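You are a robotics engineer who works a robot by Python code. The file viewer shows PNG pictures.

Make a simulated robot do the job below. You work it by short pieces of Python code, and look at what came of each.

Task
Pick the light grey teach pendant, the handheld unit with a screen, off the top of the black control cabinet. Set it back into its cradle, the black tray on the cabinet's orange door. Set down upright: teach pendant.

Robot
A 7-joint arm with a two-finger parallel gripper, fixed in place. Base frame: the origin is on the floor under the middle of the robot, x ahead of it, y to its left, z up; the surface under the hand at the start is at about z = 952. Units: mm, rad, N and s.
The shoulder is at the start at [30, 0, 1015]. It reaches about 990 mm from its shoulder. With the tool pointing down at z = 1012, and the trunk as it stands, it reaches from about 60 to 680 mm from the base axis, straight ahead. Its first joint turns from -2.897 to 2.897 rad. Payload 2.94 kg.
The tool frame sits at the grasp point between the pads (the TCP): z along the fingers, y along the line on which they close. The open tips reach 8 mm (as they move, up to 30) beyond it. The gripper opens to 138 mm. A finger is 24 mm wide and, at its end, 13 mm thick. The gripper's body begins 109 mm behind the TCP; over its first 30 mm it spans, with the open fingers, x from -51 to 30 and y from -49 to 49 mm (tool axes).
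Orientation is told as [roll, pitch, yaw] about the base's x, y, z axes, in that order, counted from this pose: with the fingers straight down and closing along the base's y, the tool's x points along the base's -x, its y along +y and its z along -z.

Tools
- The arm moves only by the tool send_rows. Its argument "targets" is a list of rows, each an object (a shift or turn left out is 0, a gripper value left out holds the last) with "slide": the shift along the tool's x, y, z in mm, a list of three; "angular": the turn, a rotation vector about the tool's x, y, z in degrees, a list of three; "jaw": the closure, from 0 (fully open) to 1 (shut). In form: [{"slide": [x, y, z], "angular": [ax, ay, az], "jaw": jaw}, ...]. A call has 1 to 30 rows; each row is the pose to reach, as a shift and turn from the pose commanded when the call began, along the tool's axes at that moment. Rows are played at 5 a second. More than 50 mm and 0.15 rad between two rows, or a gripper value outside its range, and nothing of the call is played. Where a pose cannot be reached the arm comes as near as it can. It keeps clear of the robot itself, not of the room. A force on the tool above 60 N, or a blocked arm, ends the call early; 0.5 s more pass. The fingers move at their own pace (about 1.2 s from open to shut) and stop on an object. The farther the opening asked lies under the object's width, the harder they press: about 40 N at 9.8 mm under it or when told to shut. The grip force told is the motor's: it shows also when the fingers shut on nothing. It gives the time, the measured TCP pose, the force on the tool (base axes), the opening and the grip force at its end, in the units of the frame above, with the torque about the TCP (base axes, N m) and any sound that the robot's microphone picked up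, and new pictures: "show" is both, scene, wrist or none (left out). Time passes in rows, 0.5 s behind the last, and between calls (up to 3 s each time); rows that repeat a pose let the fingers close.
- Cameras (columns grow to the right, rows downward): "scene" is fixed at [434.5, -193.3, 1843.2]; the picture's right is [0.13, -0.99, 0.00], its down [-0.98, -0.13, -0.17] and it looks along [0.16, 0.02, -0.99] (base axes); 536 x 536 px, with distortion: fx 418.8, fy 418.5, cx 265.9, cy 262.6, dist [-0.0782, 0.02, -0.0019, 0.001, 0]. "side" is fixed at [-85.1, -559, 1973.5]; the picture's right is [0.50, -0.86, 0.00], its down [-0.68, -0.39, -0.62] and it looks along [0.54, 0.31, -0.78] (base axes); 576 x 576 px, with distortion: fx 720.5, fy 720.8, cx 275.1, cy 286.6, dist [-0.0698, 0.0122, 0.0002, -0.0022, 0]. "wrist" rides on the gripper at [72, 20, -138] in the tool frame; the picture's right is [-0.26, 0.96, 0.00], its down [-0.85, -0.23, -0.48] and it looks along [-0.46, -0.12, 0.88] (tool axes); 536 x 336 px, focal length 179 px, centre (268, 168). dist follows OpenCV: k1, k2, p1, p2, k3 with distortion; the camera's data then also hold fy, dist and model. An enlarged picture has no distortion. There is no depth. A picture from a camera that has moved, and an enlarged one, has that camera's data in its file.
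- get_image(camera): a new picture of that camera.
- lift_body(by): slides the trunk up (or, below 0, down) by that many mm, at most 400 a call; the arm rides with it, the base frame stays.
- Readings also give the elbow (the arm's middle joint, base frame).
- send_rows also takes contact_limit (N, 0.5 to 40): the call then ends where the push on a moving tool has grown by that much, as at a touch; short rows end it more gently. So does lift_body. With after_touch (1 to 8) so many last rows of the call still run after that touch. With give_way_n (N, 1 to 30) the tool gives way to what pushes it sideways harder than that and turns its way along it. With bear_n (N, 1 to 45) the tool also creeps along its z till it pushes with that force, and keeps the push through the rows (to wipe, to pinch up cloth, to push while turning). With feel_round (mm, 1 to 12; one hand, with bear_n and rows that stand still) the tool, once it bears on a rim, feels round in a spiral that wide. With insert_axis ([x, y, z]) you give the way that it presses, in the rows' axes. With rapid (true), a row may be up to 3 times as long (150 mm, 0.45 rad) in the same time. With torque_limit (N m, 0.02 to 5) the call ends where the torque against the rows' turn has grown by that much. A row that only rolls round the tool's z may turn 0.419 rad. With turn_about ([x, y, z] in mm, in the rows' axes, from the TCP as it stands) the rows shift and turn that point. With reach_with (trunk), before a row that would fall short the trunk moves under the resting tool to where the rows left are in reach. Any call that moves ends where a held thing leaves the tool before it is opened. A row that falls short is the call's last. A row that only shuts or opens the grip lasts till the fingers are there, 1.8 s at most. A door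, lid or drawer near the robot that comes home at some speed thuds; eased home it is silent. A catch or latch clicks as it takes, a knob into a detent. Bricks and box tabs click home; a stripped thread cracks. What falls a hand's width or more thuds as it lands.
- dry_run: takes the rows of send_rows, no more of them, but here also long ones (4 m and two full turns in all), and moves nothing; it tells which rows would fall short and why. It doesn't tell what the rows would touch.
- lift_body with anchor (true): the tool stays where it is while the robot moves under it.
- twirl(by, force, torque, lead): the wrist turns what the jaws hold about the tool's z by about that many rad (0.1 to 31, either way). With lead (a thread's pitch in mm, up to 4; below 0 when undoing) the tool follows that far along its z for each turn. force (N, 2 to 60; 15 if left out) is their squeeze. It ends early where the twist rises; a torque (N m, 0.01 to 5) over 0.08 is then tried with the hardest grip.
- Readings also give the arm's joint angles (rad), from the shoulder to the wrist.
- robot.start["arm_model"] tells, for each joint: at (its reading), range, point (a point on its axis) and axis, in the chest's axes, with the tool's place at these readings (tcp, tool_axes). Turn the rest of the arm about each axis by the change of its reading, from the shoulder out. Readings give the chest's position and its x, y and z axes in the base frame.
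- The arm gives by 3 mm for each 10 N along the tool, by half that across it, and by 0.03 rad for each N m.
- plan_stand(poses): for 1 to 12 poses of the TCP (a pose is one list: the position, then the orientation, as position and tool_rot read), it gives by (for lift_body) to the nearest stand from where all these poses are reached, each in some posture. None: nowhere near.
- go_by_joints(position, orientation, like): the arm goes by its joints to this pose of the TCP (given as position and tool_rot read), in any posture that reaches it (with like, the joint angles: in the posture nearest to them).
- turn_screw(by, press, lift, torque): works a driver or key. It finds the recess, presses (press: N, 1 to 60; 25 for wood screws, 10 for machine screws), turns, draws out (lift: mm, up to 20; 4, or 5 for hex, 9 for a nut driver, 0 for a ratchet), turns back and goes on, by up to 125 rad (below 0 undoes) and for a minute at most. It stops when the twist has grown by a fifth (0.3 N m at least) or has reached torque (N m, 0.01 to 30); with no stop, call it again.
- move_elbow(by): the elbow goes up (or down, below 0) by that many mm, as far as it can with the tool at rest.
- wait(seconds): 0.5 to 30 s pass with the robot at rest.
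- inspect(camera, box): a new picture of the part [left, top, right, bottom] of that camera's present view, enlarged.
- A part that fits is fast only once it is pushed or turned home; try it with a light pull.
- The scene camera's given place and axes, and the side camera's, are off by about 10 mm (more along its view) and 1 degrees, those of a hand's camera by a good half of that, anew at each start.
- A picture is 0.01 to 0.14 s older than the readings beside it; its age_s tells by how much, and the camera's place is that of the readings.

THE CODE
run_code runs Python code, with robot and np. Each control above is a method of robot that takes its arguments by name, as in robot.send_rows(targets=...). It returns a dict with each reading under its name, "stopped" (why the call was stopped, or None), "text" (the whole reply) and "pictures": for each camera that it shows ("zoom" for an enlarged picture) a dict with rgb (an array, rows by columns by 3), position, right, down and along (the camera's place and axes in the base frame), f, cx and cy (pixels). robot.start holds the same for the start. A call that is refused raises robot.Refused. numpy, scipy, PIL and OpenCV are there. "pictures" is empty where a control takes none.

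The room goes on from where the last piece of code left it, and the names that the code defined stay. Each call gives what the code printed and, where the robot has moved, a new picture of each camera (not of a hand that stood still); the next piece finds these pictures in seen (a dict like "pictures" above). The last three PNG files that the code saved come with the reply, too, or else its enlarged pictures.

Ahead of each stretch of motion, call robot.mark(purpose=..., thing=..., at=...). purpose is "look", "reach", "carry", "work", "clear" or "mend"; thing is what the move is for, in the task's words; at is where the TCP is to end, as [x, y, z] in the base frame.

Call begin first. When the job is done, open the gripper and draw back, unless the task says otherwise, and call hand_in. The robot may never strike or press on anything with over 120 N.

Request:
begin()

```text
The code runs in /workdir/runs/start0.
t: 0.0
position: [438.2, -93.3, 1219.5]
tool_rot: [-0.001, 0.001, 0.0]
wrist_force: [0.3, 0.3, -0.5]
moment: [0.03, -0.03, 0.0]
opening: 137.9
grip_force: 0.1
joint angles: [0.194, 0.159, -0.038, 1.141, 0.007, 1.841, -0.229]
elbow: [117.6, -21.2, 1364.0]
trunk travel left (down, up): [-235.0, 219.0]
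chest position: [0.5, 0.5, 1015.7]
chest axes: [[1.0, -0.0002, 0.0], [0.0002, 1.0, 0.0], [0.0, 0.0, 1.0]]
at 0 s; pictures: scene, wrist, side
```

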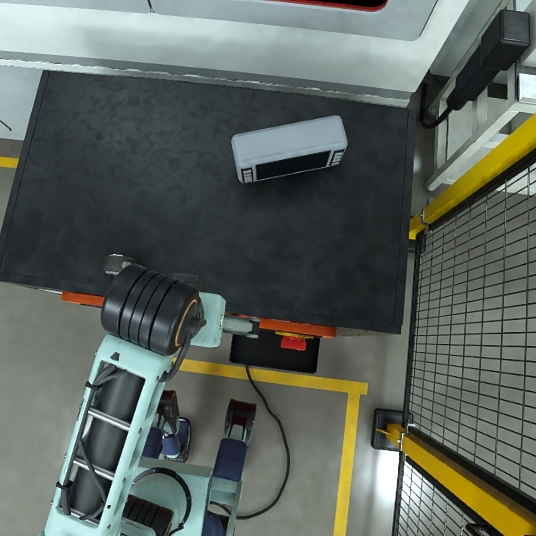

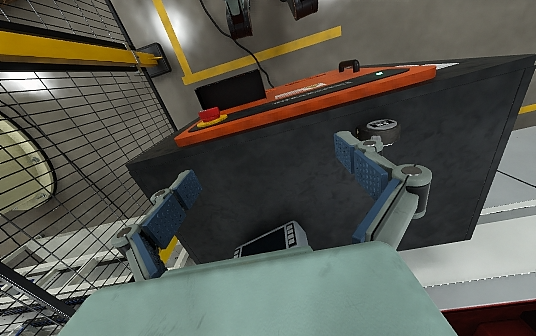

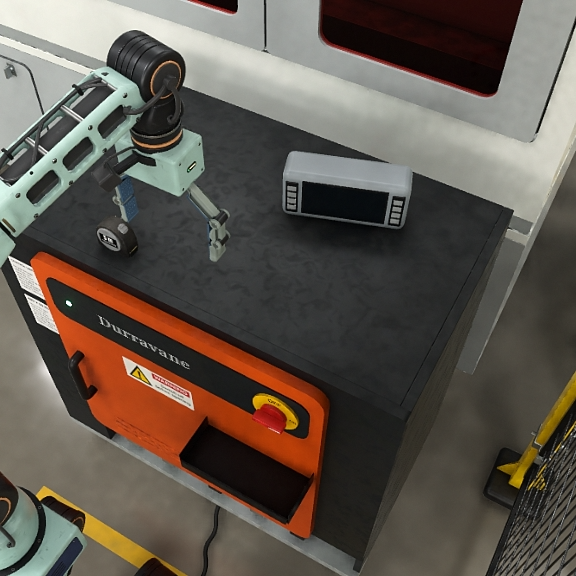

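```python
print(robot.start.keys())
print(robot.start['arm_model'])
for k,v in robot.start['pictures'].items():
    print(k,{a:b for a,b in v.items() if a!='rgb'})
z1=robot.inspect(camera='side',box=[270,120,430,280])
z2=robot.inspect(camera='side',box=[160,380,340,560])
z3=robot.inspect(camera='scene',box=[220,90,360,230])
print({a:b for a,b in z1['pictures']['zoom'].items() if a!='rgb'}, z1['pictures']['zoom']['rgb'].shape)
```

```text
dict_keys(['stopped', 'text', 't', 'position', 'tool_rot', 'wrist_force', 'moment', 'opening', 'grip_force', 'joint angles', 'elbow', 'trunk travel left (down, up)', 'chest position', 'chest axes', 'pictures', 'arm_model'])
{'at': [0.19373, 0.15935, -0.03805, 1.14075, 0.00628, 1.8415, -0.22951], 'range': [[-2.86234, 2.86234], [-1.46608, 2.05949], [-2.56563, 2.56563], [0.03491, 2.56563], [-2.86234, 2.86234], [-2.00713, 2.00713], [-3.00197, 3.00197]], 'point': [[30.0, 0.0, -140.0], [30.0, 0.0, 0.0], [46.8, -3.3, 106.6], [118.9, -18.8, 350.0], [215.2, -41.1, 412.9], [438.5, -93.3, 476.6], [438.5, -93.3, 406.6]], 'axis': [[0.0, 0.0, -1.0], [0.1926, 0.9813, 0.0], [0.1557, -0.0306, 0.9873], [0.2293, 0.9733, -0.006], [0.9383, -0.2194, 0.2674], [0.2277, 0.9737, 0.0], [0.0, 0.0, -1.0]], 'slides': [False, False, False, False, False, False, False], 'tcp': [438.5, -93.3, 204.6], 'tool_axes': [[-1.0, 0.0002, 0.0], [0.0002, 1.0, 0.0], [0.0, 0.0, -1.0]]}
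scene {'position': array([ 434.5, -193.3, 1843.2]), 'right': array([ 0.1321, -0.9912,  0.    ]), 'down': array([-0.9774, -0.1303, -0.1664]), 'along': array([ 0.1649,  0.022 , -0.9861]), 'f': 418.8, 'cx': 265.9, 'cy': 262.6, 'fy': 418.5, 'dist': array([-0.0782,  0.02  , -0.0019,  0.001 ,  0.    ]), 'model': 'radial', 'age_s': 0.105}
wrist {'position': array([ 367.1,  -73.4, 1357.2]), 'right': array([2.625e-01, 9.650e-01, 5.000e-04]), 'down': array([ 0.8494, -0.2312,  0.4744]), 'along': array([ 0.4579, -0.1241, -0.8803]), 'f': 179.0, 'cx': 268.0, 'cy': 168.0, 'age_s': 0.038}
side {'position': array([ -85.1, -559. , 1973.5]), 'right': array([ 0.5031, -0.8642,  0.    ]), 'down': array([-0.6774, -0.3943, -0.621 ]), 'along': array([ 0.5367,  0.3124, -0.7838]), 'f': 720.5, 'cx': 275.1, 'cy': 286.6, 'fy': 720.8, 'dist': array([-0.0698,  0.0122,  0.0002, -0.0022,  0.    ]), 'model': 'radial', 'age_s': 0.066}
{'position': array([ -85.1, -559. , 1973.5]), 'right': array([ 0.5031, -0.8642,  0.    ]), 'down': array([-0.6774, -0.3943, -0.621 ]), 'along': array([ 0.5367,  0.3124, -0.7838]), 'f': 2570.2, 'cx': 18.1, 'cy': 599.1, 'age_s': 0.066} (576, 576, 3)
at 0 s; pictures: 002_zoom.png, 003_zoom.png, 004_zoom.png
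```

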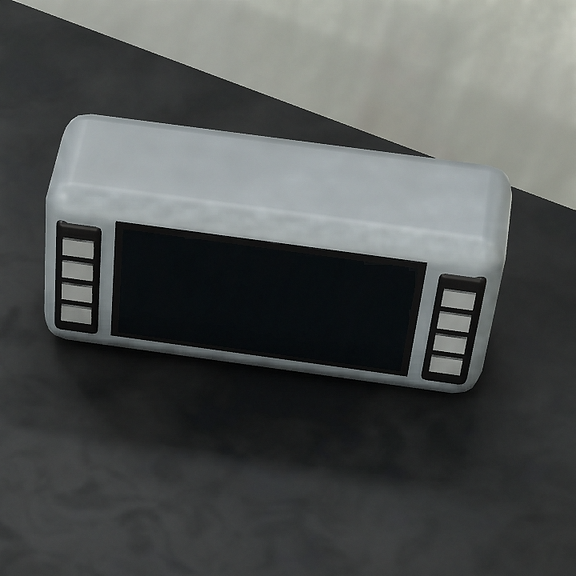

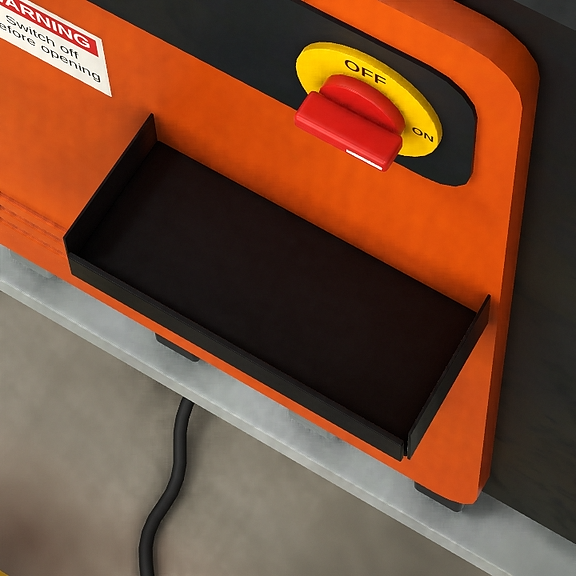

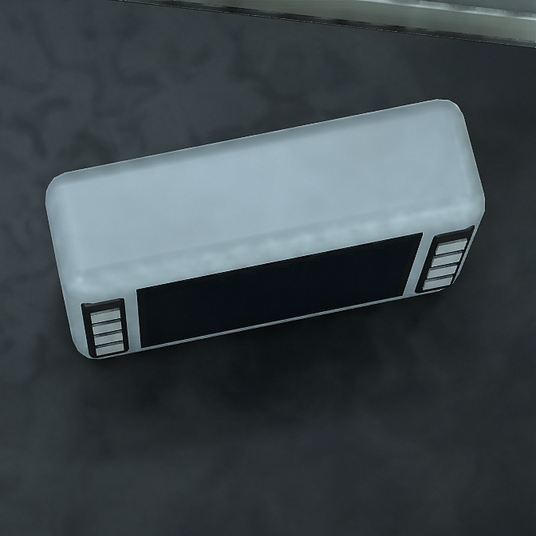

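```python
from PIL import Image
import cv2
Z={'side_p':z1['pictures']['zoom'],'side_t':z2['pictures']['zoom'],'scene_p':z3['pictures']['zoom']}
Z['scene_t']=robot.inspect(camera='scene',box=[220,285,340,405])['pictures']['zoom']
Z['wrist_t']=robot.inspect(camera='wrist',box=[170,55,290,155])['pictures']['zoom']
def save(name,pic,gamma=0.55,scale=2):
    a=pic['rgb'].astype(float)/255
    a=(a**gamma*255).astype(np.uint8)
    im=Image.fromarray(a); im=im.resize((im.width*scale,im.height*scale),Image.LANCZOS); im.save(name)
save('a.png',Z['scene_t']);save('b.png',Z['wrist_t']);save('c.png',Z['side_t'])
for k in Z: print(k,Z[k]['rgb'].shape,Z[k]['f'])
```

```text
side_p (576, 576, 3) 2570.2
side_t (576, 576, 3) 2270.1
scene_p (536, 536, 3) 1575.0
scene_t (536, 536, 3) 1840.1
wrist_t (336, 536, 3) 601.4
at 0 s; pictures: a.png, b.png, c.png
```

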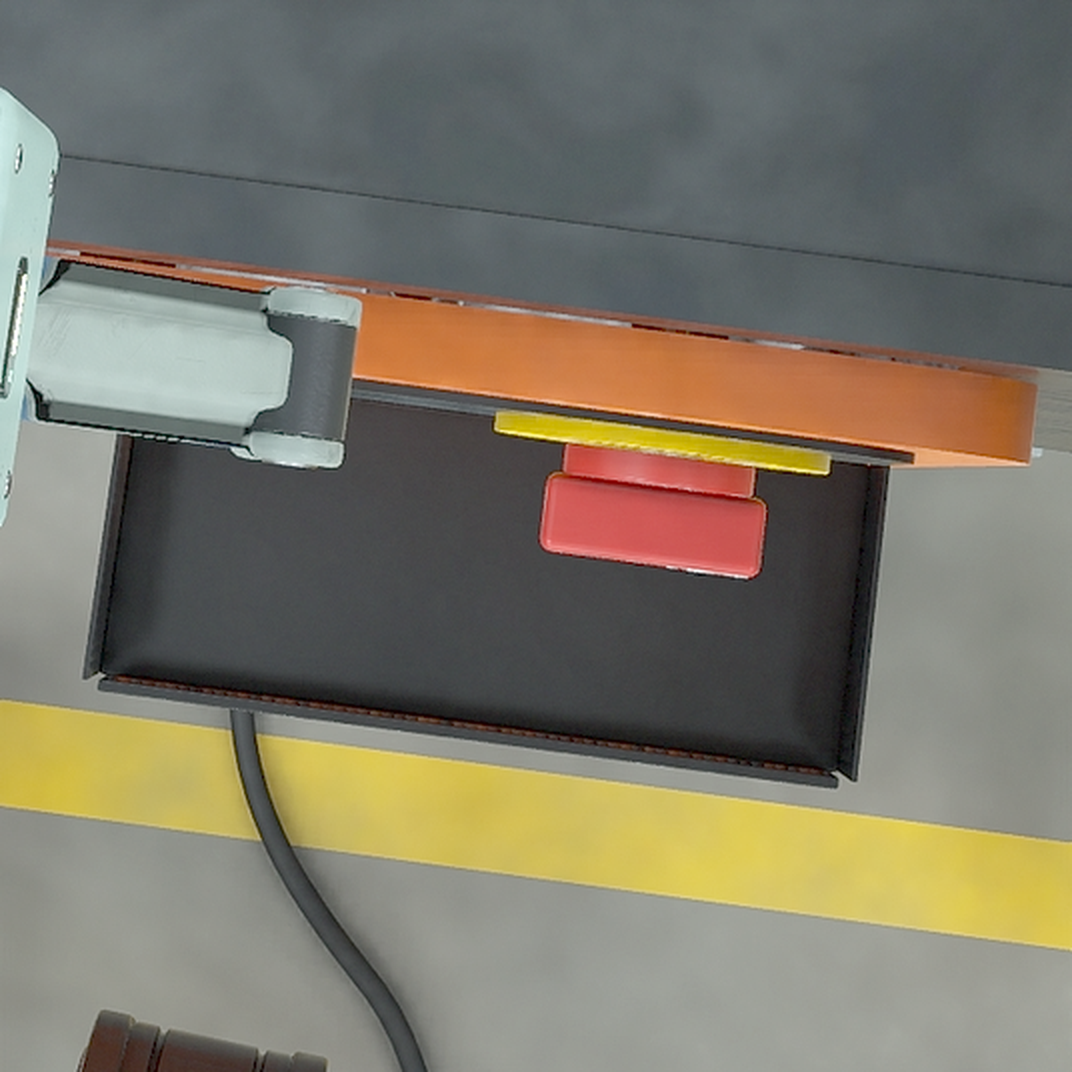

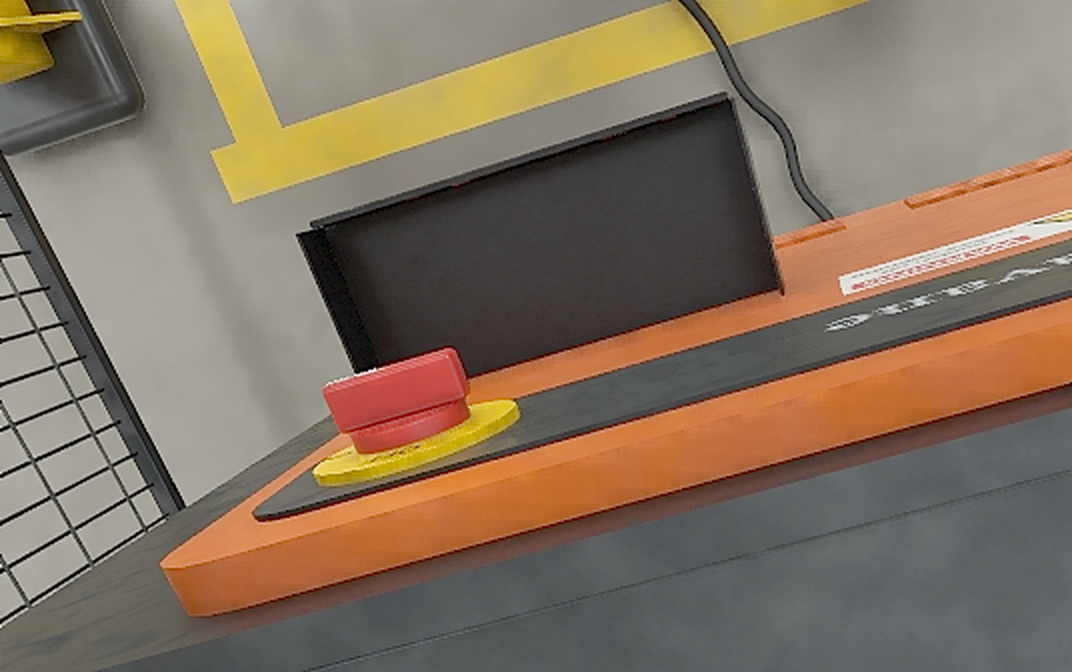

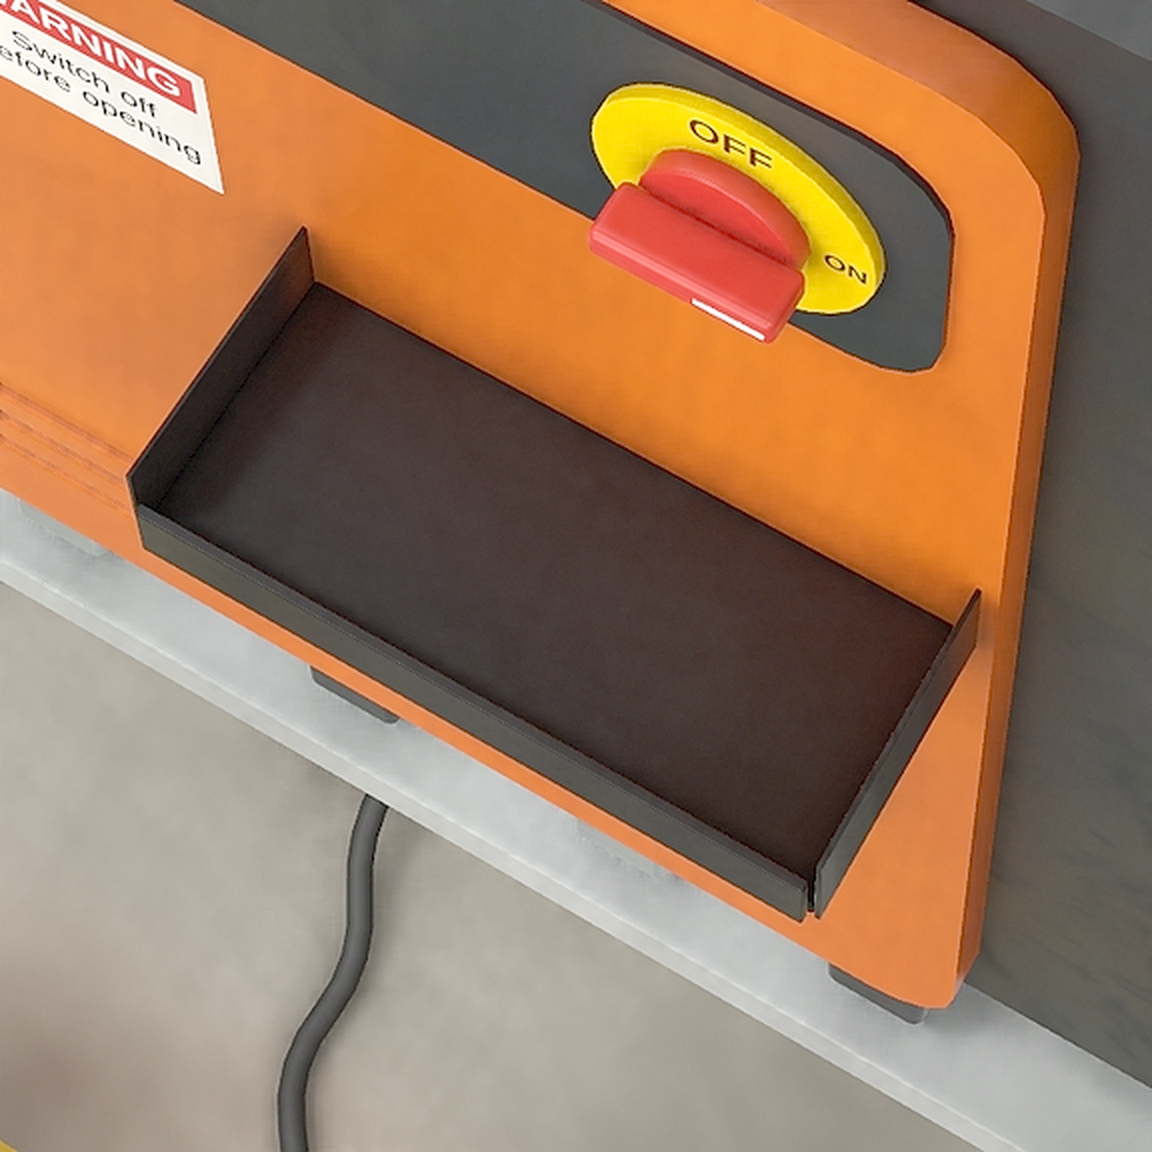

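```python
def ray(p,u,v,s=1):
    u=(u+0.5)/s-0.5; v=(v+0.5)/s-0.5
    if 'dist' in p:
        K=np.array([[p['f'],0,p['cx']],[0,p['fy'],p['cy']],[0,0,1]])
        x,y=cv2.undistortPoints(np.array([[[u,v]]],float),K,np.array(p['dist']))[0,0]
    else:
        x=(u-p['cx'])/p['f'];y=(v-p['cy'])/p['f']
    d=p['along']+x*p['right']+y*p['down']
    return np.array(p['position'],float),d/np.linalg.norm(d)
def tri(rs):
    A=np.zeros((3,3));b=np.zeros(3)
    for o,d in rs:
        M=np.eye(3)-np.outer(d,d);A+=M;b+=M@o
    X=np.linalg.solve(A,b)
    return X.round(1),[round(float(np.linalg.norm(np.cross(X-o,d))),1) for o,d in rs]
def onz(r,z):
    o,d=r;return (o+d*(z-o[2])/d[2]).round(1)
np.set_printoptions(suppress=True,precision=3,linewidth=150)
pts={'Lwall front top':dict(scene_t=(84,677),side_t=(128,474),wrist_t=(733,98)),
'Rwall front top':dict(scene_t=(856,780),side_t=(817,868),wrist_t=(298,235)),
'front L top':dict(scene_t=(99,688),side_t=(140,506),wrist_t=(726,94)),
'front R top':dict(scene_t=(836,785),side_t=(803,883),wrist_t=(312,222)),
'Lwall back top':dict(side_t=(303,228),wrist_t=(783,294)),
'Rwall back top':dict(side_t=(978,590),scene_t=(888,466)),
'knob R':dict(scene_t=(757,574),side_t=(772,330),wrist_t=(326,392)),
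'knob L':dict(scene_t=(544,546),side_t=(591,233),wrist_t=(455,353)),
}
for n,d in pts.items():
    print(n,tri([ray(Z[k],*uv,2) for k,uv in d.items()]))
    if len(d)==3:
        ks=list(d)
        for i,j in((0,1),(1,2),(0,2)): print('    ',ks[i],ks[j],tri([ray(Z[k],*d[k],2) for k in (ks[i],ks[j])]))
save('a.png',Z['scene_p'],0.8);save('b.png',Z['side_p'],0.8)
Z['wrist_p']=robot.inspect(camera='wrist',box=[225,205,325,268])['pictures']['zoom']
save('c.png',Z['wrist_p'],0.7)
```

```text
Lwall front top (array([348. , -99.7, 689.8]), [5.2, 5.5, 6.0])
     scene_t side_t (array([ 344. , -101.6,  697.7]), [4.0, 4.0])
     side_t wrist_t (array([350.3, -96.3, 683.4]), [4.8, 4.8])
     scene_t wrist_t (array([ 349.5, -101.6,  683.1]), [4.9, 4.9])
Rwall front top (array([ 349.2, -337.7,  678.5]), [6.3, 3.3, 5.6])
     scene_t side_t (array([ 345. , -339.2,  691.4]), [2.7, 2.7])
     side_t wrist_t (array([ 351.8, -335.3,  673.7]), [2.8, 2.8])
     scene_t wrist_t (array([ 349. , -344.5,  657.6]), [5.1, 5.1])
front L top (array([ 345.1, -103.6,  676.7]), [5.6, 4.8, 6.2])
     scene_t side_t (array([ 340.8, -106.2,  686.2]), [3.4, 3.4])
     side_t wrist_t (array([ 347.8, -100. ,  669.2]), [4.3, 4.3])
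     scene_t wrist_t (array([ 346.1, -105.3,  667.1]), [5.4, 5.4])
front R top (array([ 346.1, -333.4,  666. ]), [6.4, 2.2, 5.1])
     scene_t side_t (array([ 342.4, -335.3,  680.4]), [1.9, 1.9])
     side_t wrist_t (array([ 348.9, -331.1,  660.8]), [1.4, 1.4])
     scene_t wrist_t (array([ 345. , -340.7,  640.5]), [4.7, 4.7])
Lwall back top (array([443.7, -97.4, 690.9]), [3.6, 3.6])
Rwall back top (array([ 440.3, -338.8,  695.7]), [1.5, 1.5])
knob R (array([ 410.8, -284.1,  857.7]), [5.0, 1.9, 4.2])
     scene_t side_t (array([ 407.2, -286. ,  867.1]), [1.7, 1.7])
     side_t wrist_t (array([ 413.2, -282. ,  854.4]), [1.4, 1.4])
     scene_t wrist_t (array([ 411.4, -288.1,  845.5]), [4.1, 4.1])
knob L (array([ 410.4, -227.4,  859.7]), [5.2, 2.0, 4.2])
     scene_t side_t (array([ 406.9, -229.9,  869.1]), [2.1, 2.1])
     side_t wrist_t (array([ 412.7, -224.9,  856. ]), [1.3, 1.3])
     scene_t wrist_t (array([ 411.1, -230.9,  844.6]), [4.1, 4.1])
at 0 s; pictures: a.png, b.png, c.png
```

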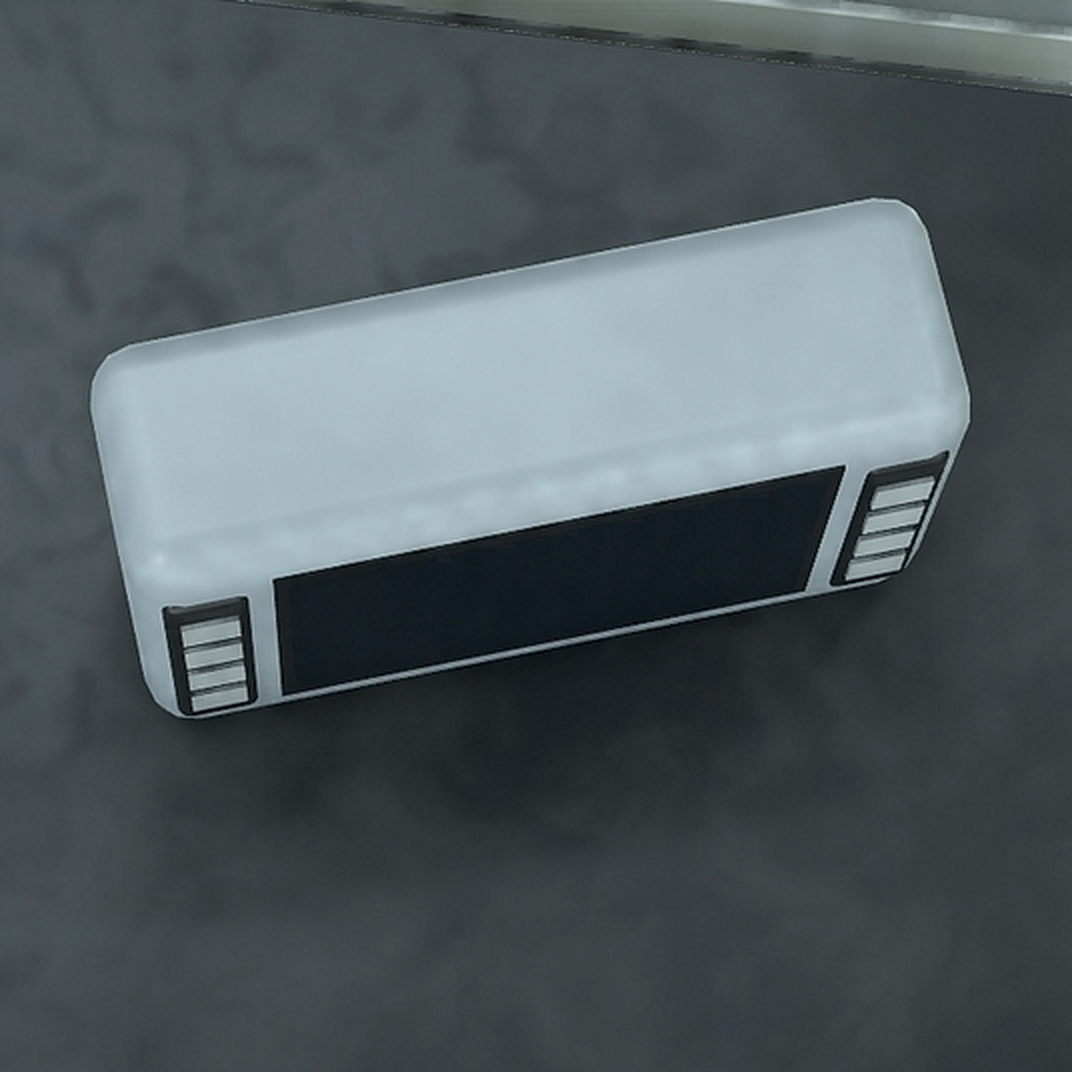

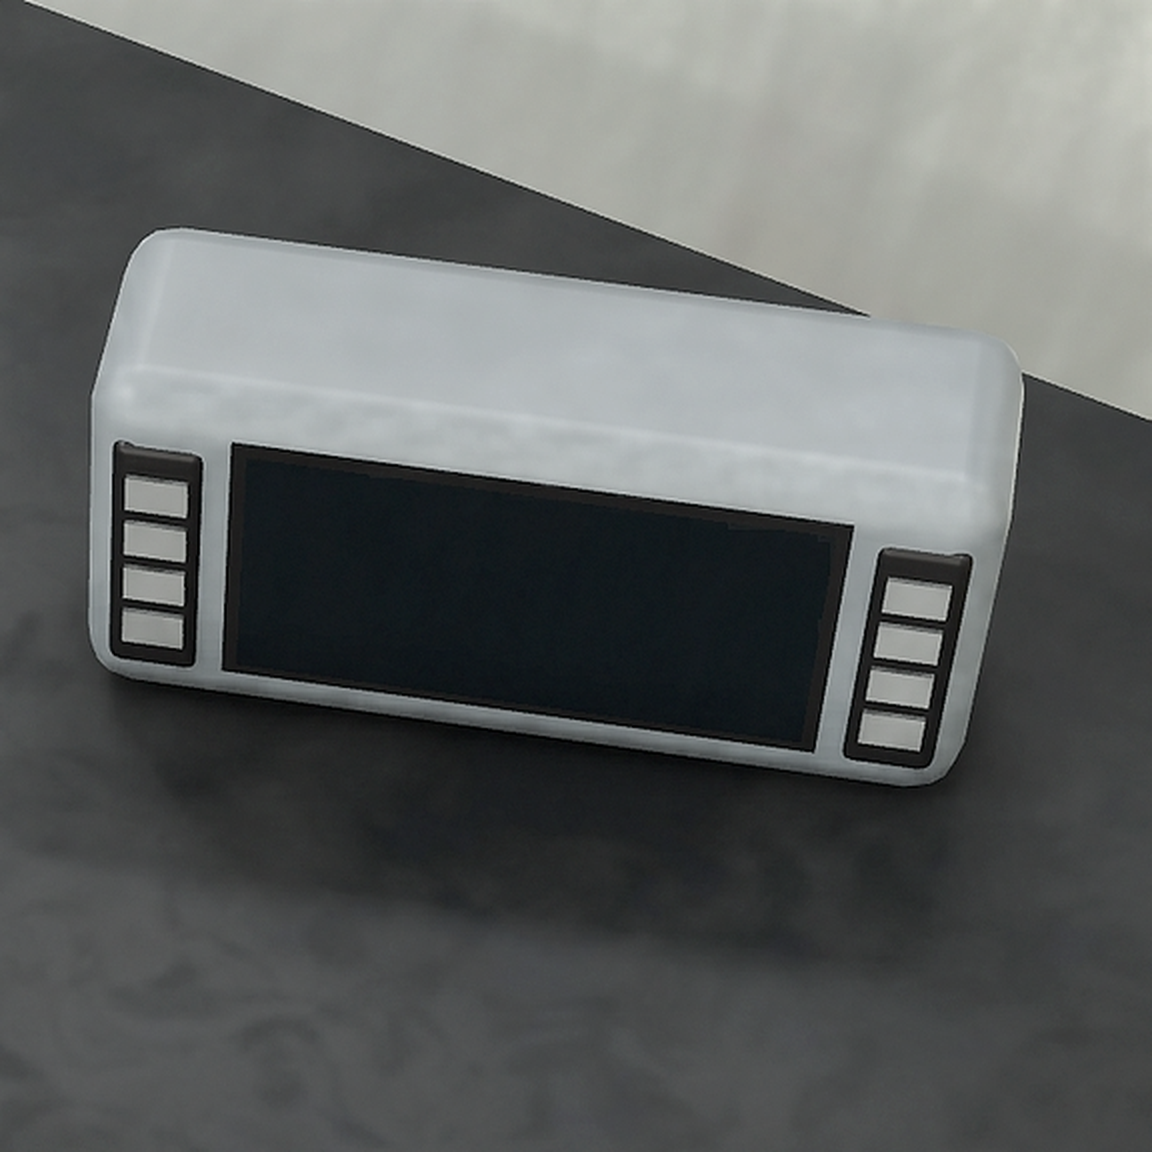

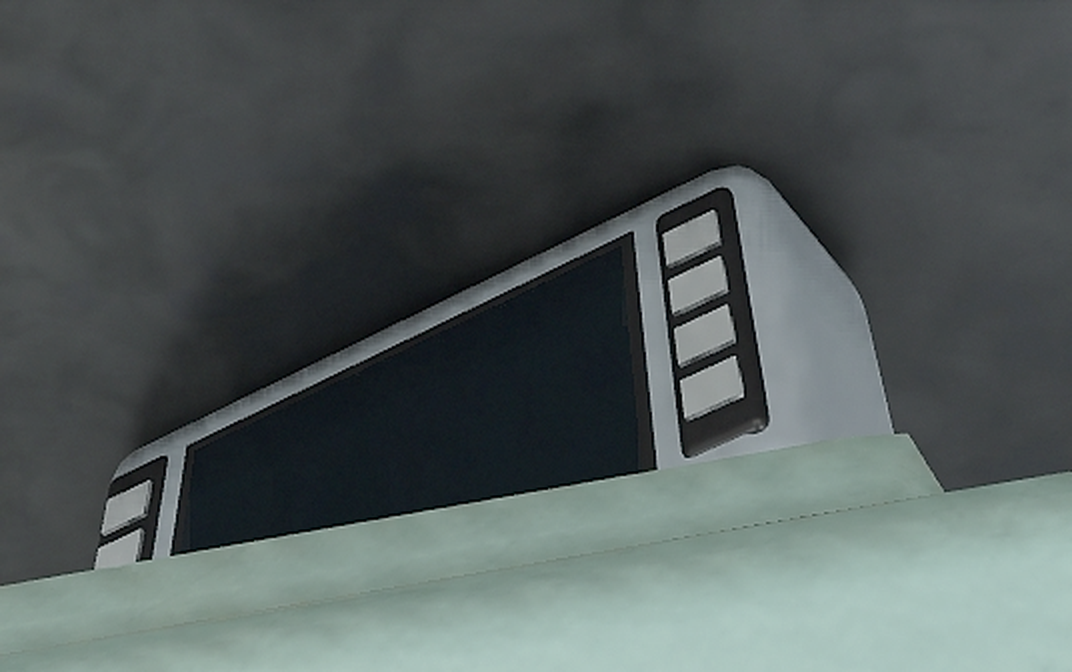

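```python
pp={'scr TL':dict(scene_p=(274,579),side_p=(232,443)),
'scr TR':dict(scene_p=(845,465),side_p=(854,526)),
'scr BL':dict(scene_p=(283,695),side_p=(222,670),wrist_p=(633,232)),
'scr BR':dict(scene_p=(806,590),side_p=(814,751),wrist_p=(187,446))}
for n,d in pp.items(): print(n,tri([ray(Z[k],*uv,2) for k,uv in d.items()]))
S=robot.start['pictures']
save('a.png',S['scene'],0.7);save('b.png',S['side'],0.7);save('c.png',S['wrist'],0.7)
```

```text
scr TL (array([ 741.4, -132.9, 1099.9]), [0.4, 0.4])
scr TR (array([ 795.2, -273.4, 1093.8]), [3.0, 3.0])
scr BL (array([ 747.6, -129.7, 1003.4]), [2.3, 7.1, 6.5])
scr BR (array([ 802.6, -272.5,  997. ]), [2.8, 8.3, 6.4])
at 0 s; pictures: a.png, b.png, c.png
```

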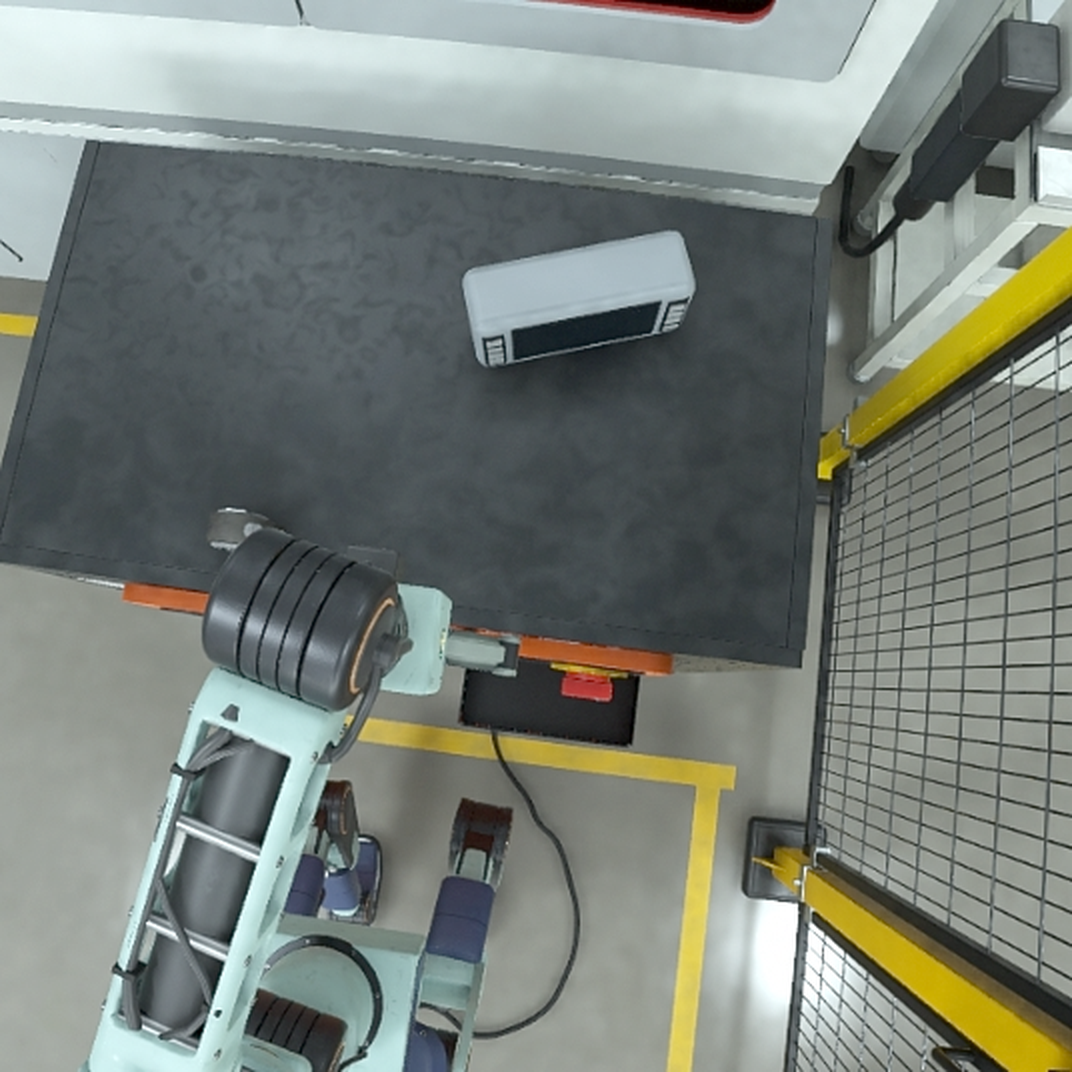

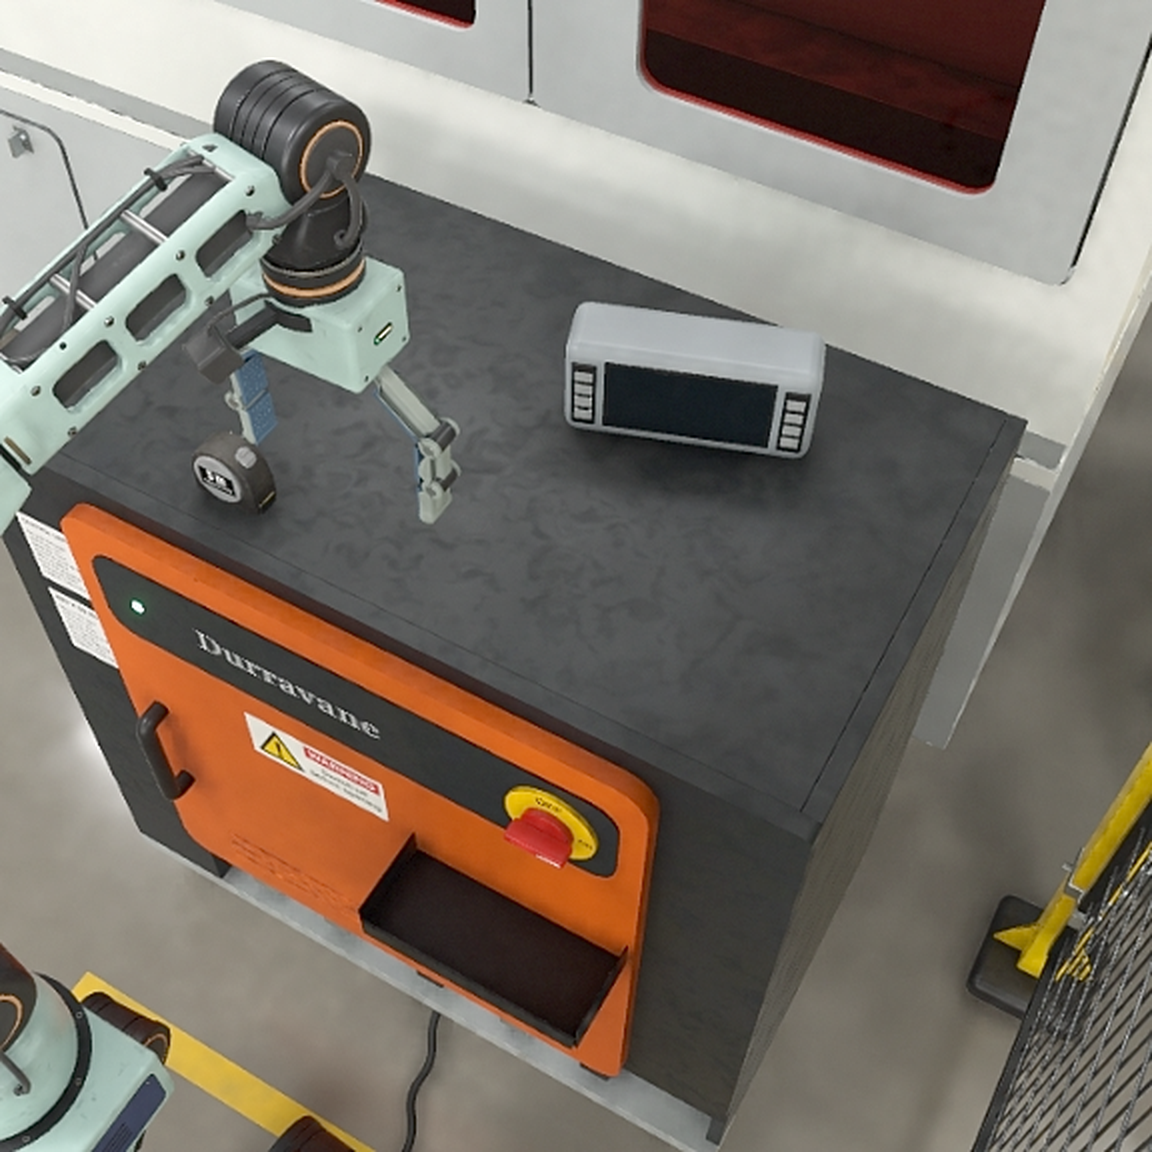

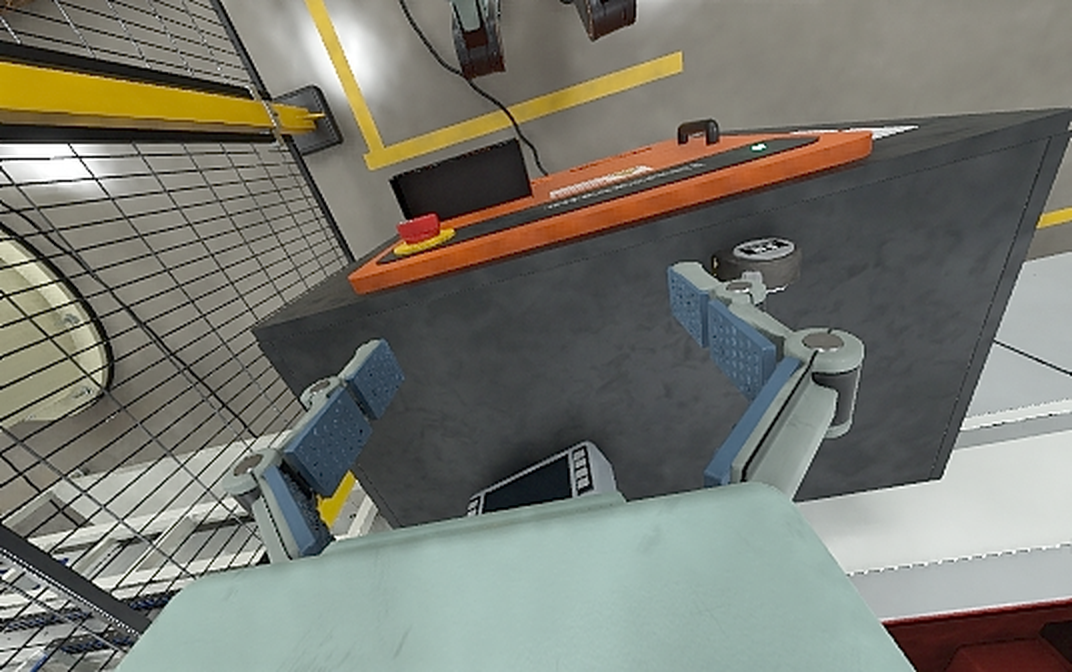

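```python
from PIL import ImageDraw
def zoom(name,cam,cx,cy,w):
    W,H={'scene':(536,536),'side':(576,576),'wrist':(536,336)}[cam]
    h=w*H/W
    l=int(min(max(cx-w/2,0),W-w));t=int(min(max(cy-h/2,0),H-h))
    Z[name]=robot.inspect(camera=cam,box=[l,t,int(l+w),int(t+h)])['pictures']['zoom'];Z[name]['cam']=cam
    return Z[name]
def sheet(fn,names,gamma=0.55,cols=2):
    ims=[Image.fromarray(((Z[n]['rgb']/255.)**gamma*255).astype(np.uint8)) for n in names]
    rows=(len(ims)+cols-1)//cols
    sh=Image.new('RGB',(600*cols,600*rows),'white')
    for i,im in enumerate(ims):
        sh.paste(im,(600*(i%cols),600*(i//cols))); ImageDraw.Draw(sh).text((600*(i%cols)+3,600*(i//cols)+582),names[i],fill='red')
    sh.save(fn)
zoom('sc_FR','scene',385,350,100);zoom('sc_BR','scene',415,110,90);zoom('sc_BL','scene',43,70,90);zoom('sc_FL','scene',45,285,90)
sheet('a.png',['sc_FR','sc_BR','sc_BL','sc_FL'])
zoom('si_FR','side',405,415,96);zoom('si_BR','side',510,212,96);zoom('si_tape','side',45,490,96);zoom('si_fing','side',175,225,130)
sheet('b.png',['si_FR','si_BR','si_tape','si_fing'])
zoom('w_FR','wrist',150,170,110);zoom('w_FL','wrist',500,65,90);zoom('w_BL','wrist',470,238,90);zoom('w_tape','wrist',345,45,100)
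sheet('c.png',['w_FR','w_FL','w_BL','w_tape'])
```

```text
at 0 s; pictures: a.png, b.png, c.png
```

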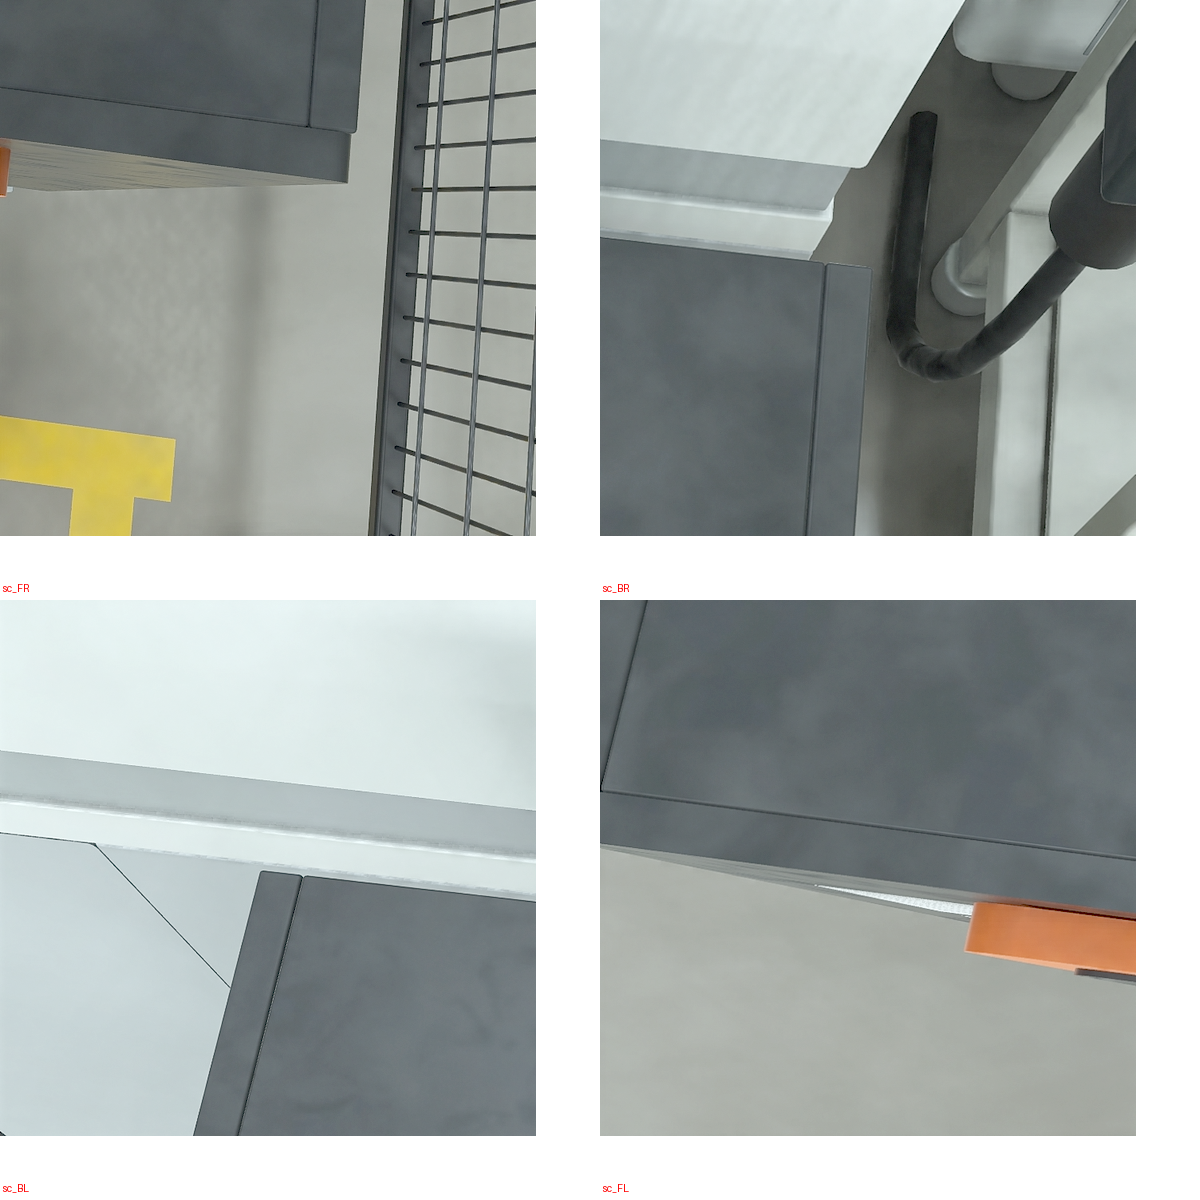

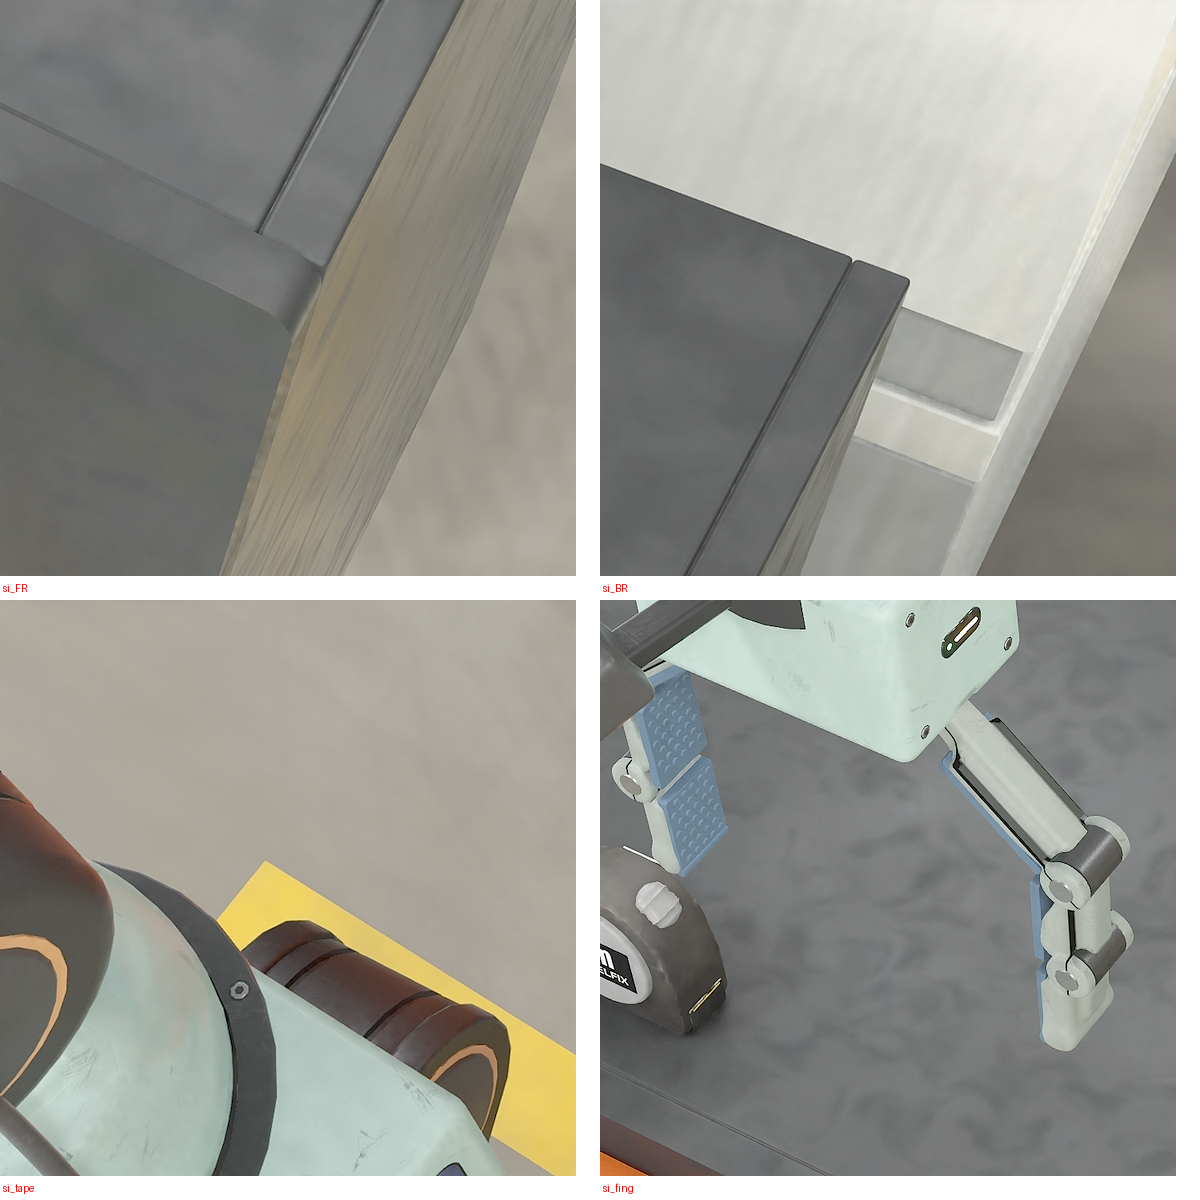

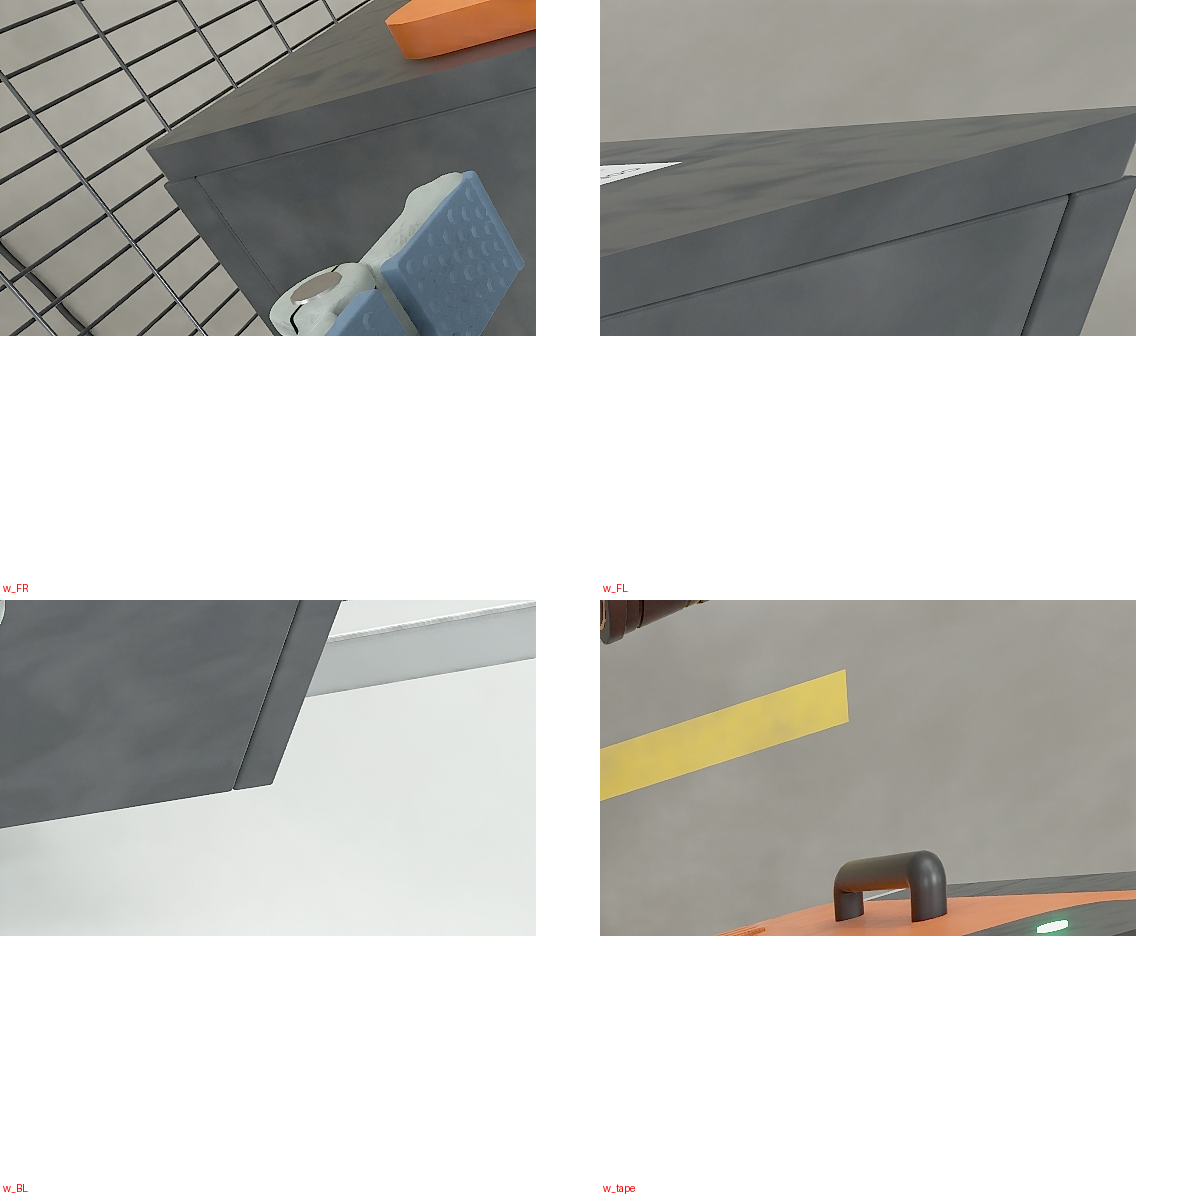

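```python
zoom('w_fL','wrist',385,170,150);zoom('w_fR','wrist',160,215,170);zoom('sc_f','scene',235,320,90)
save('a.png',Z['w_fL'],0.8);save('b.png',Z['w_fR'],0.8);save('c.png',Z['si_fing'],0.8)
```

```text
at 0 s; pictures: a.png, b.png, c.png
```

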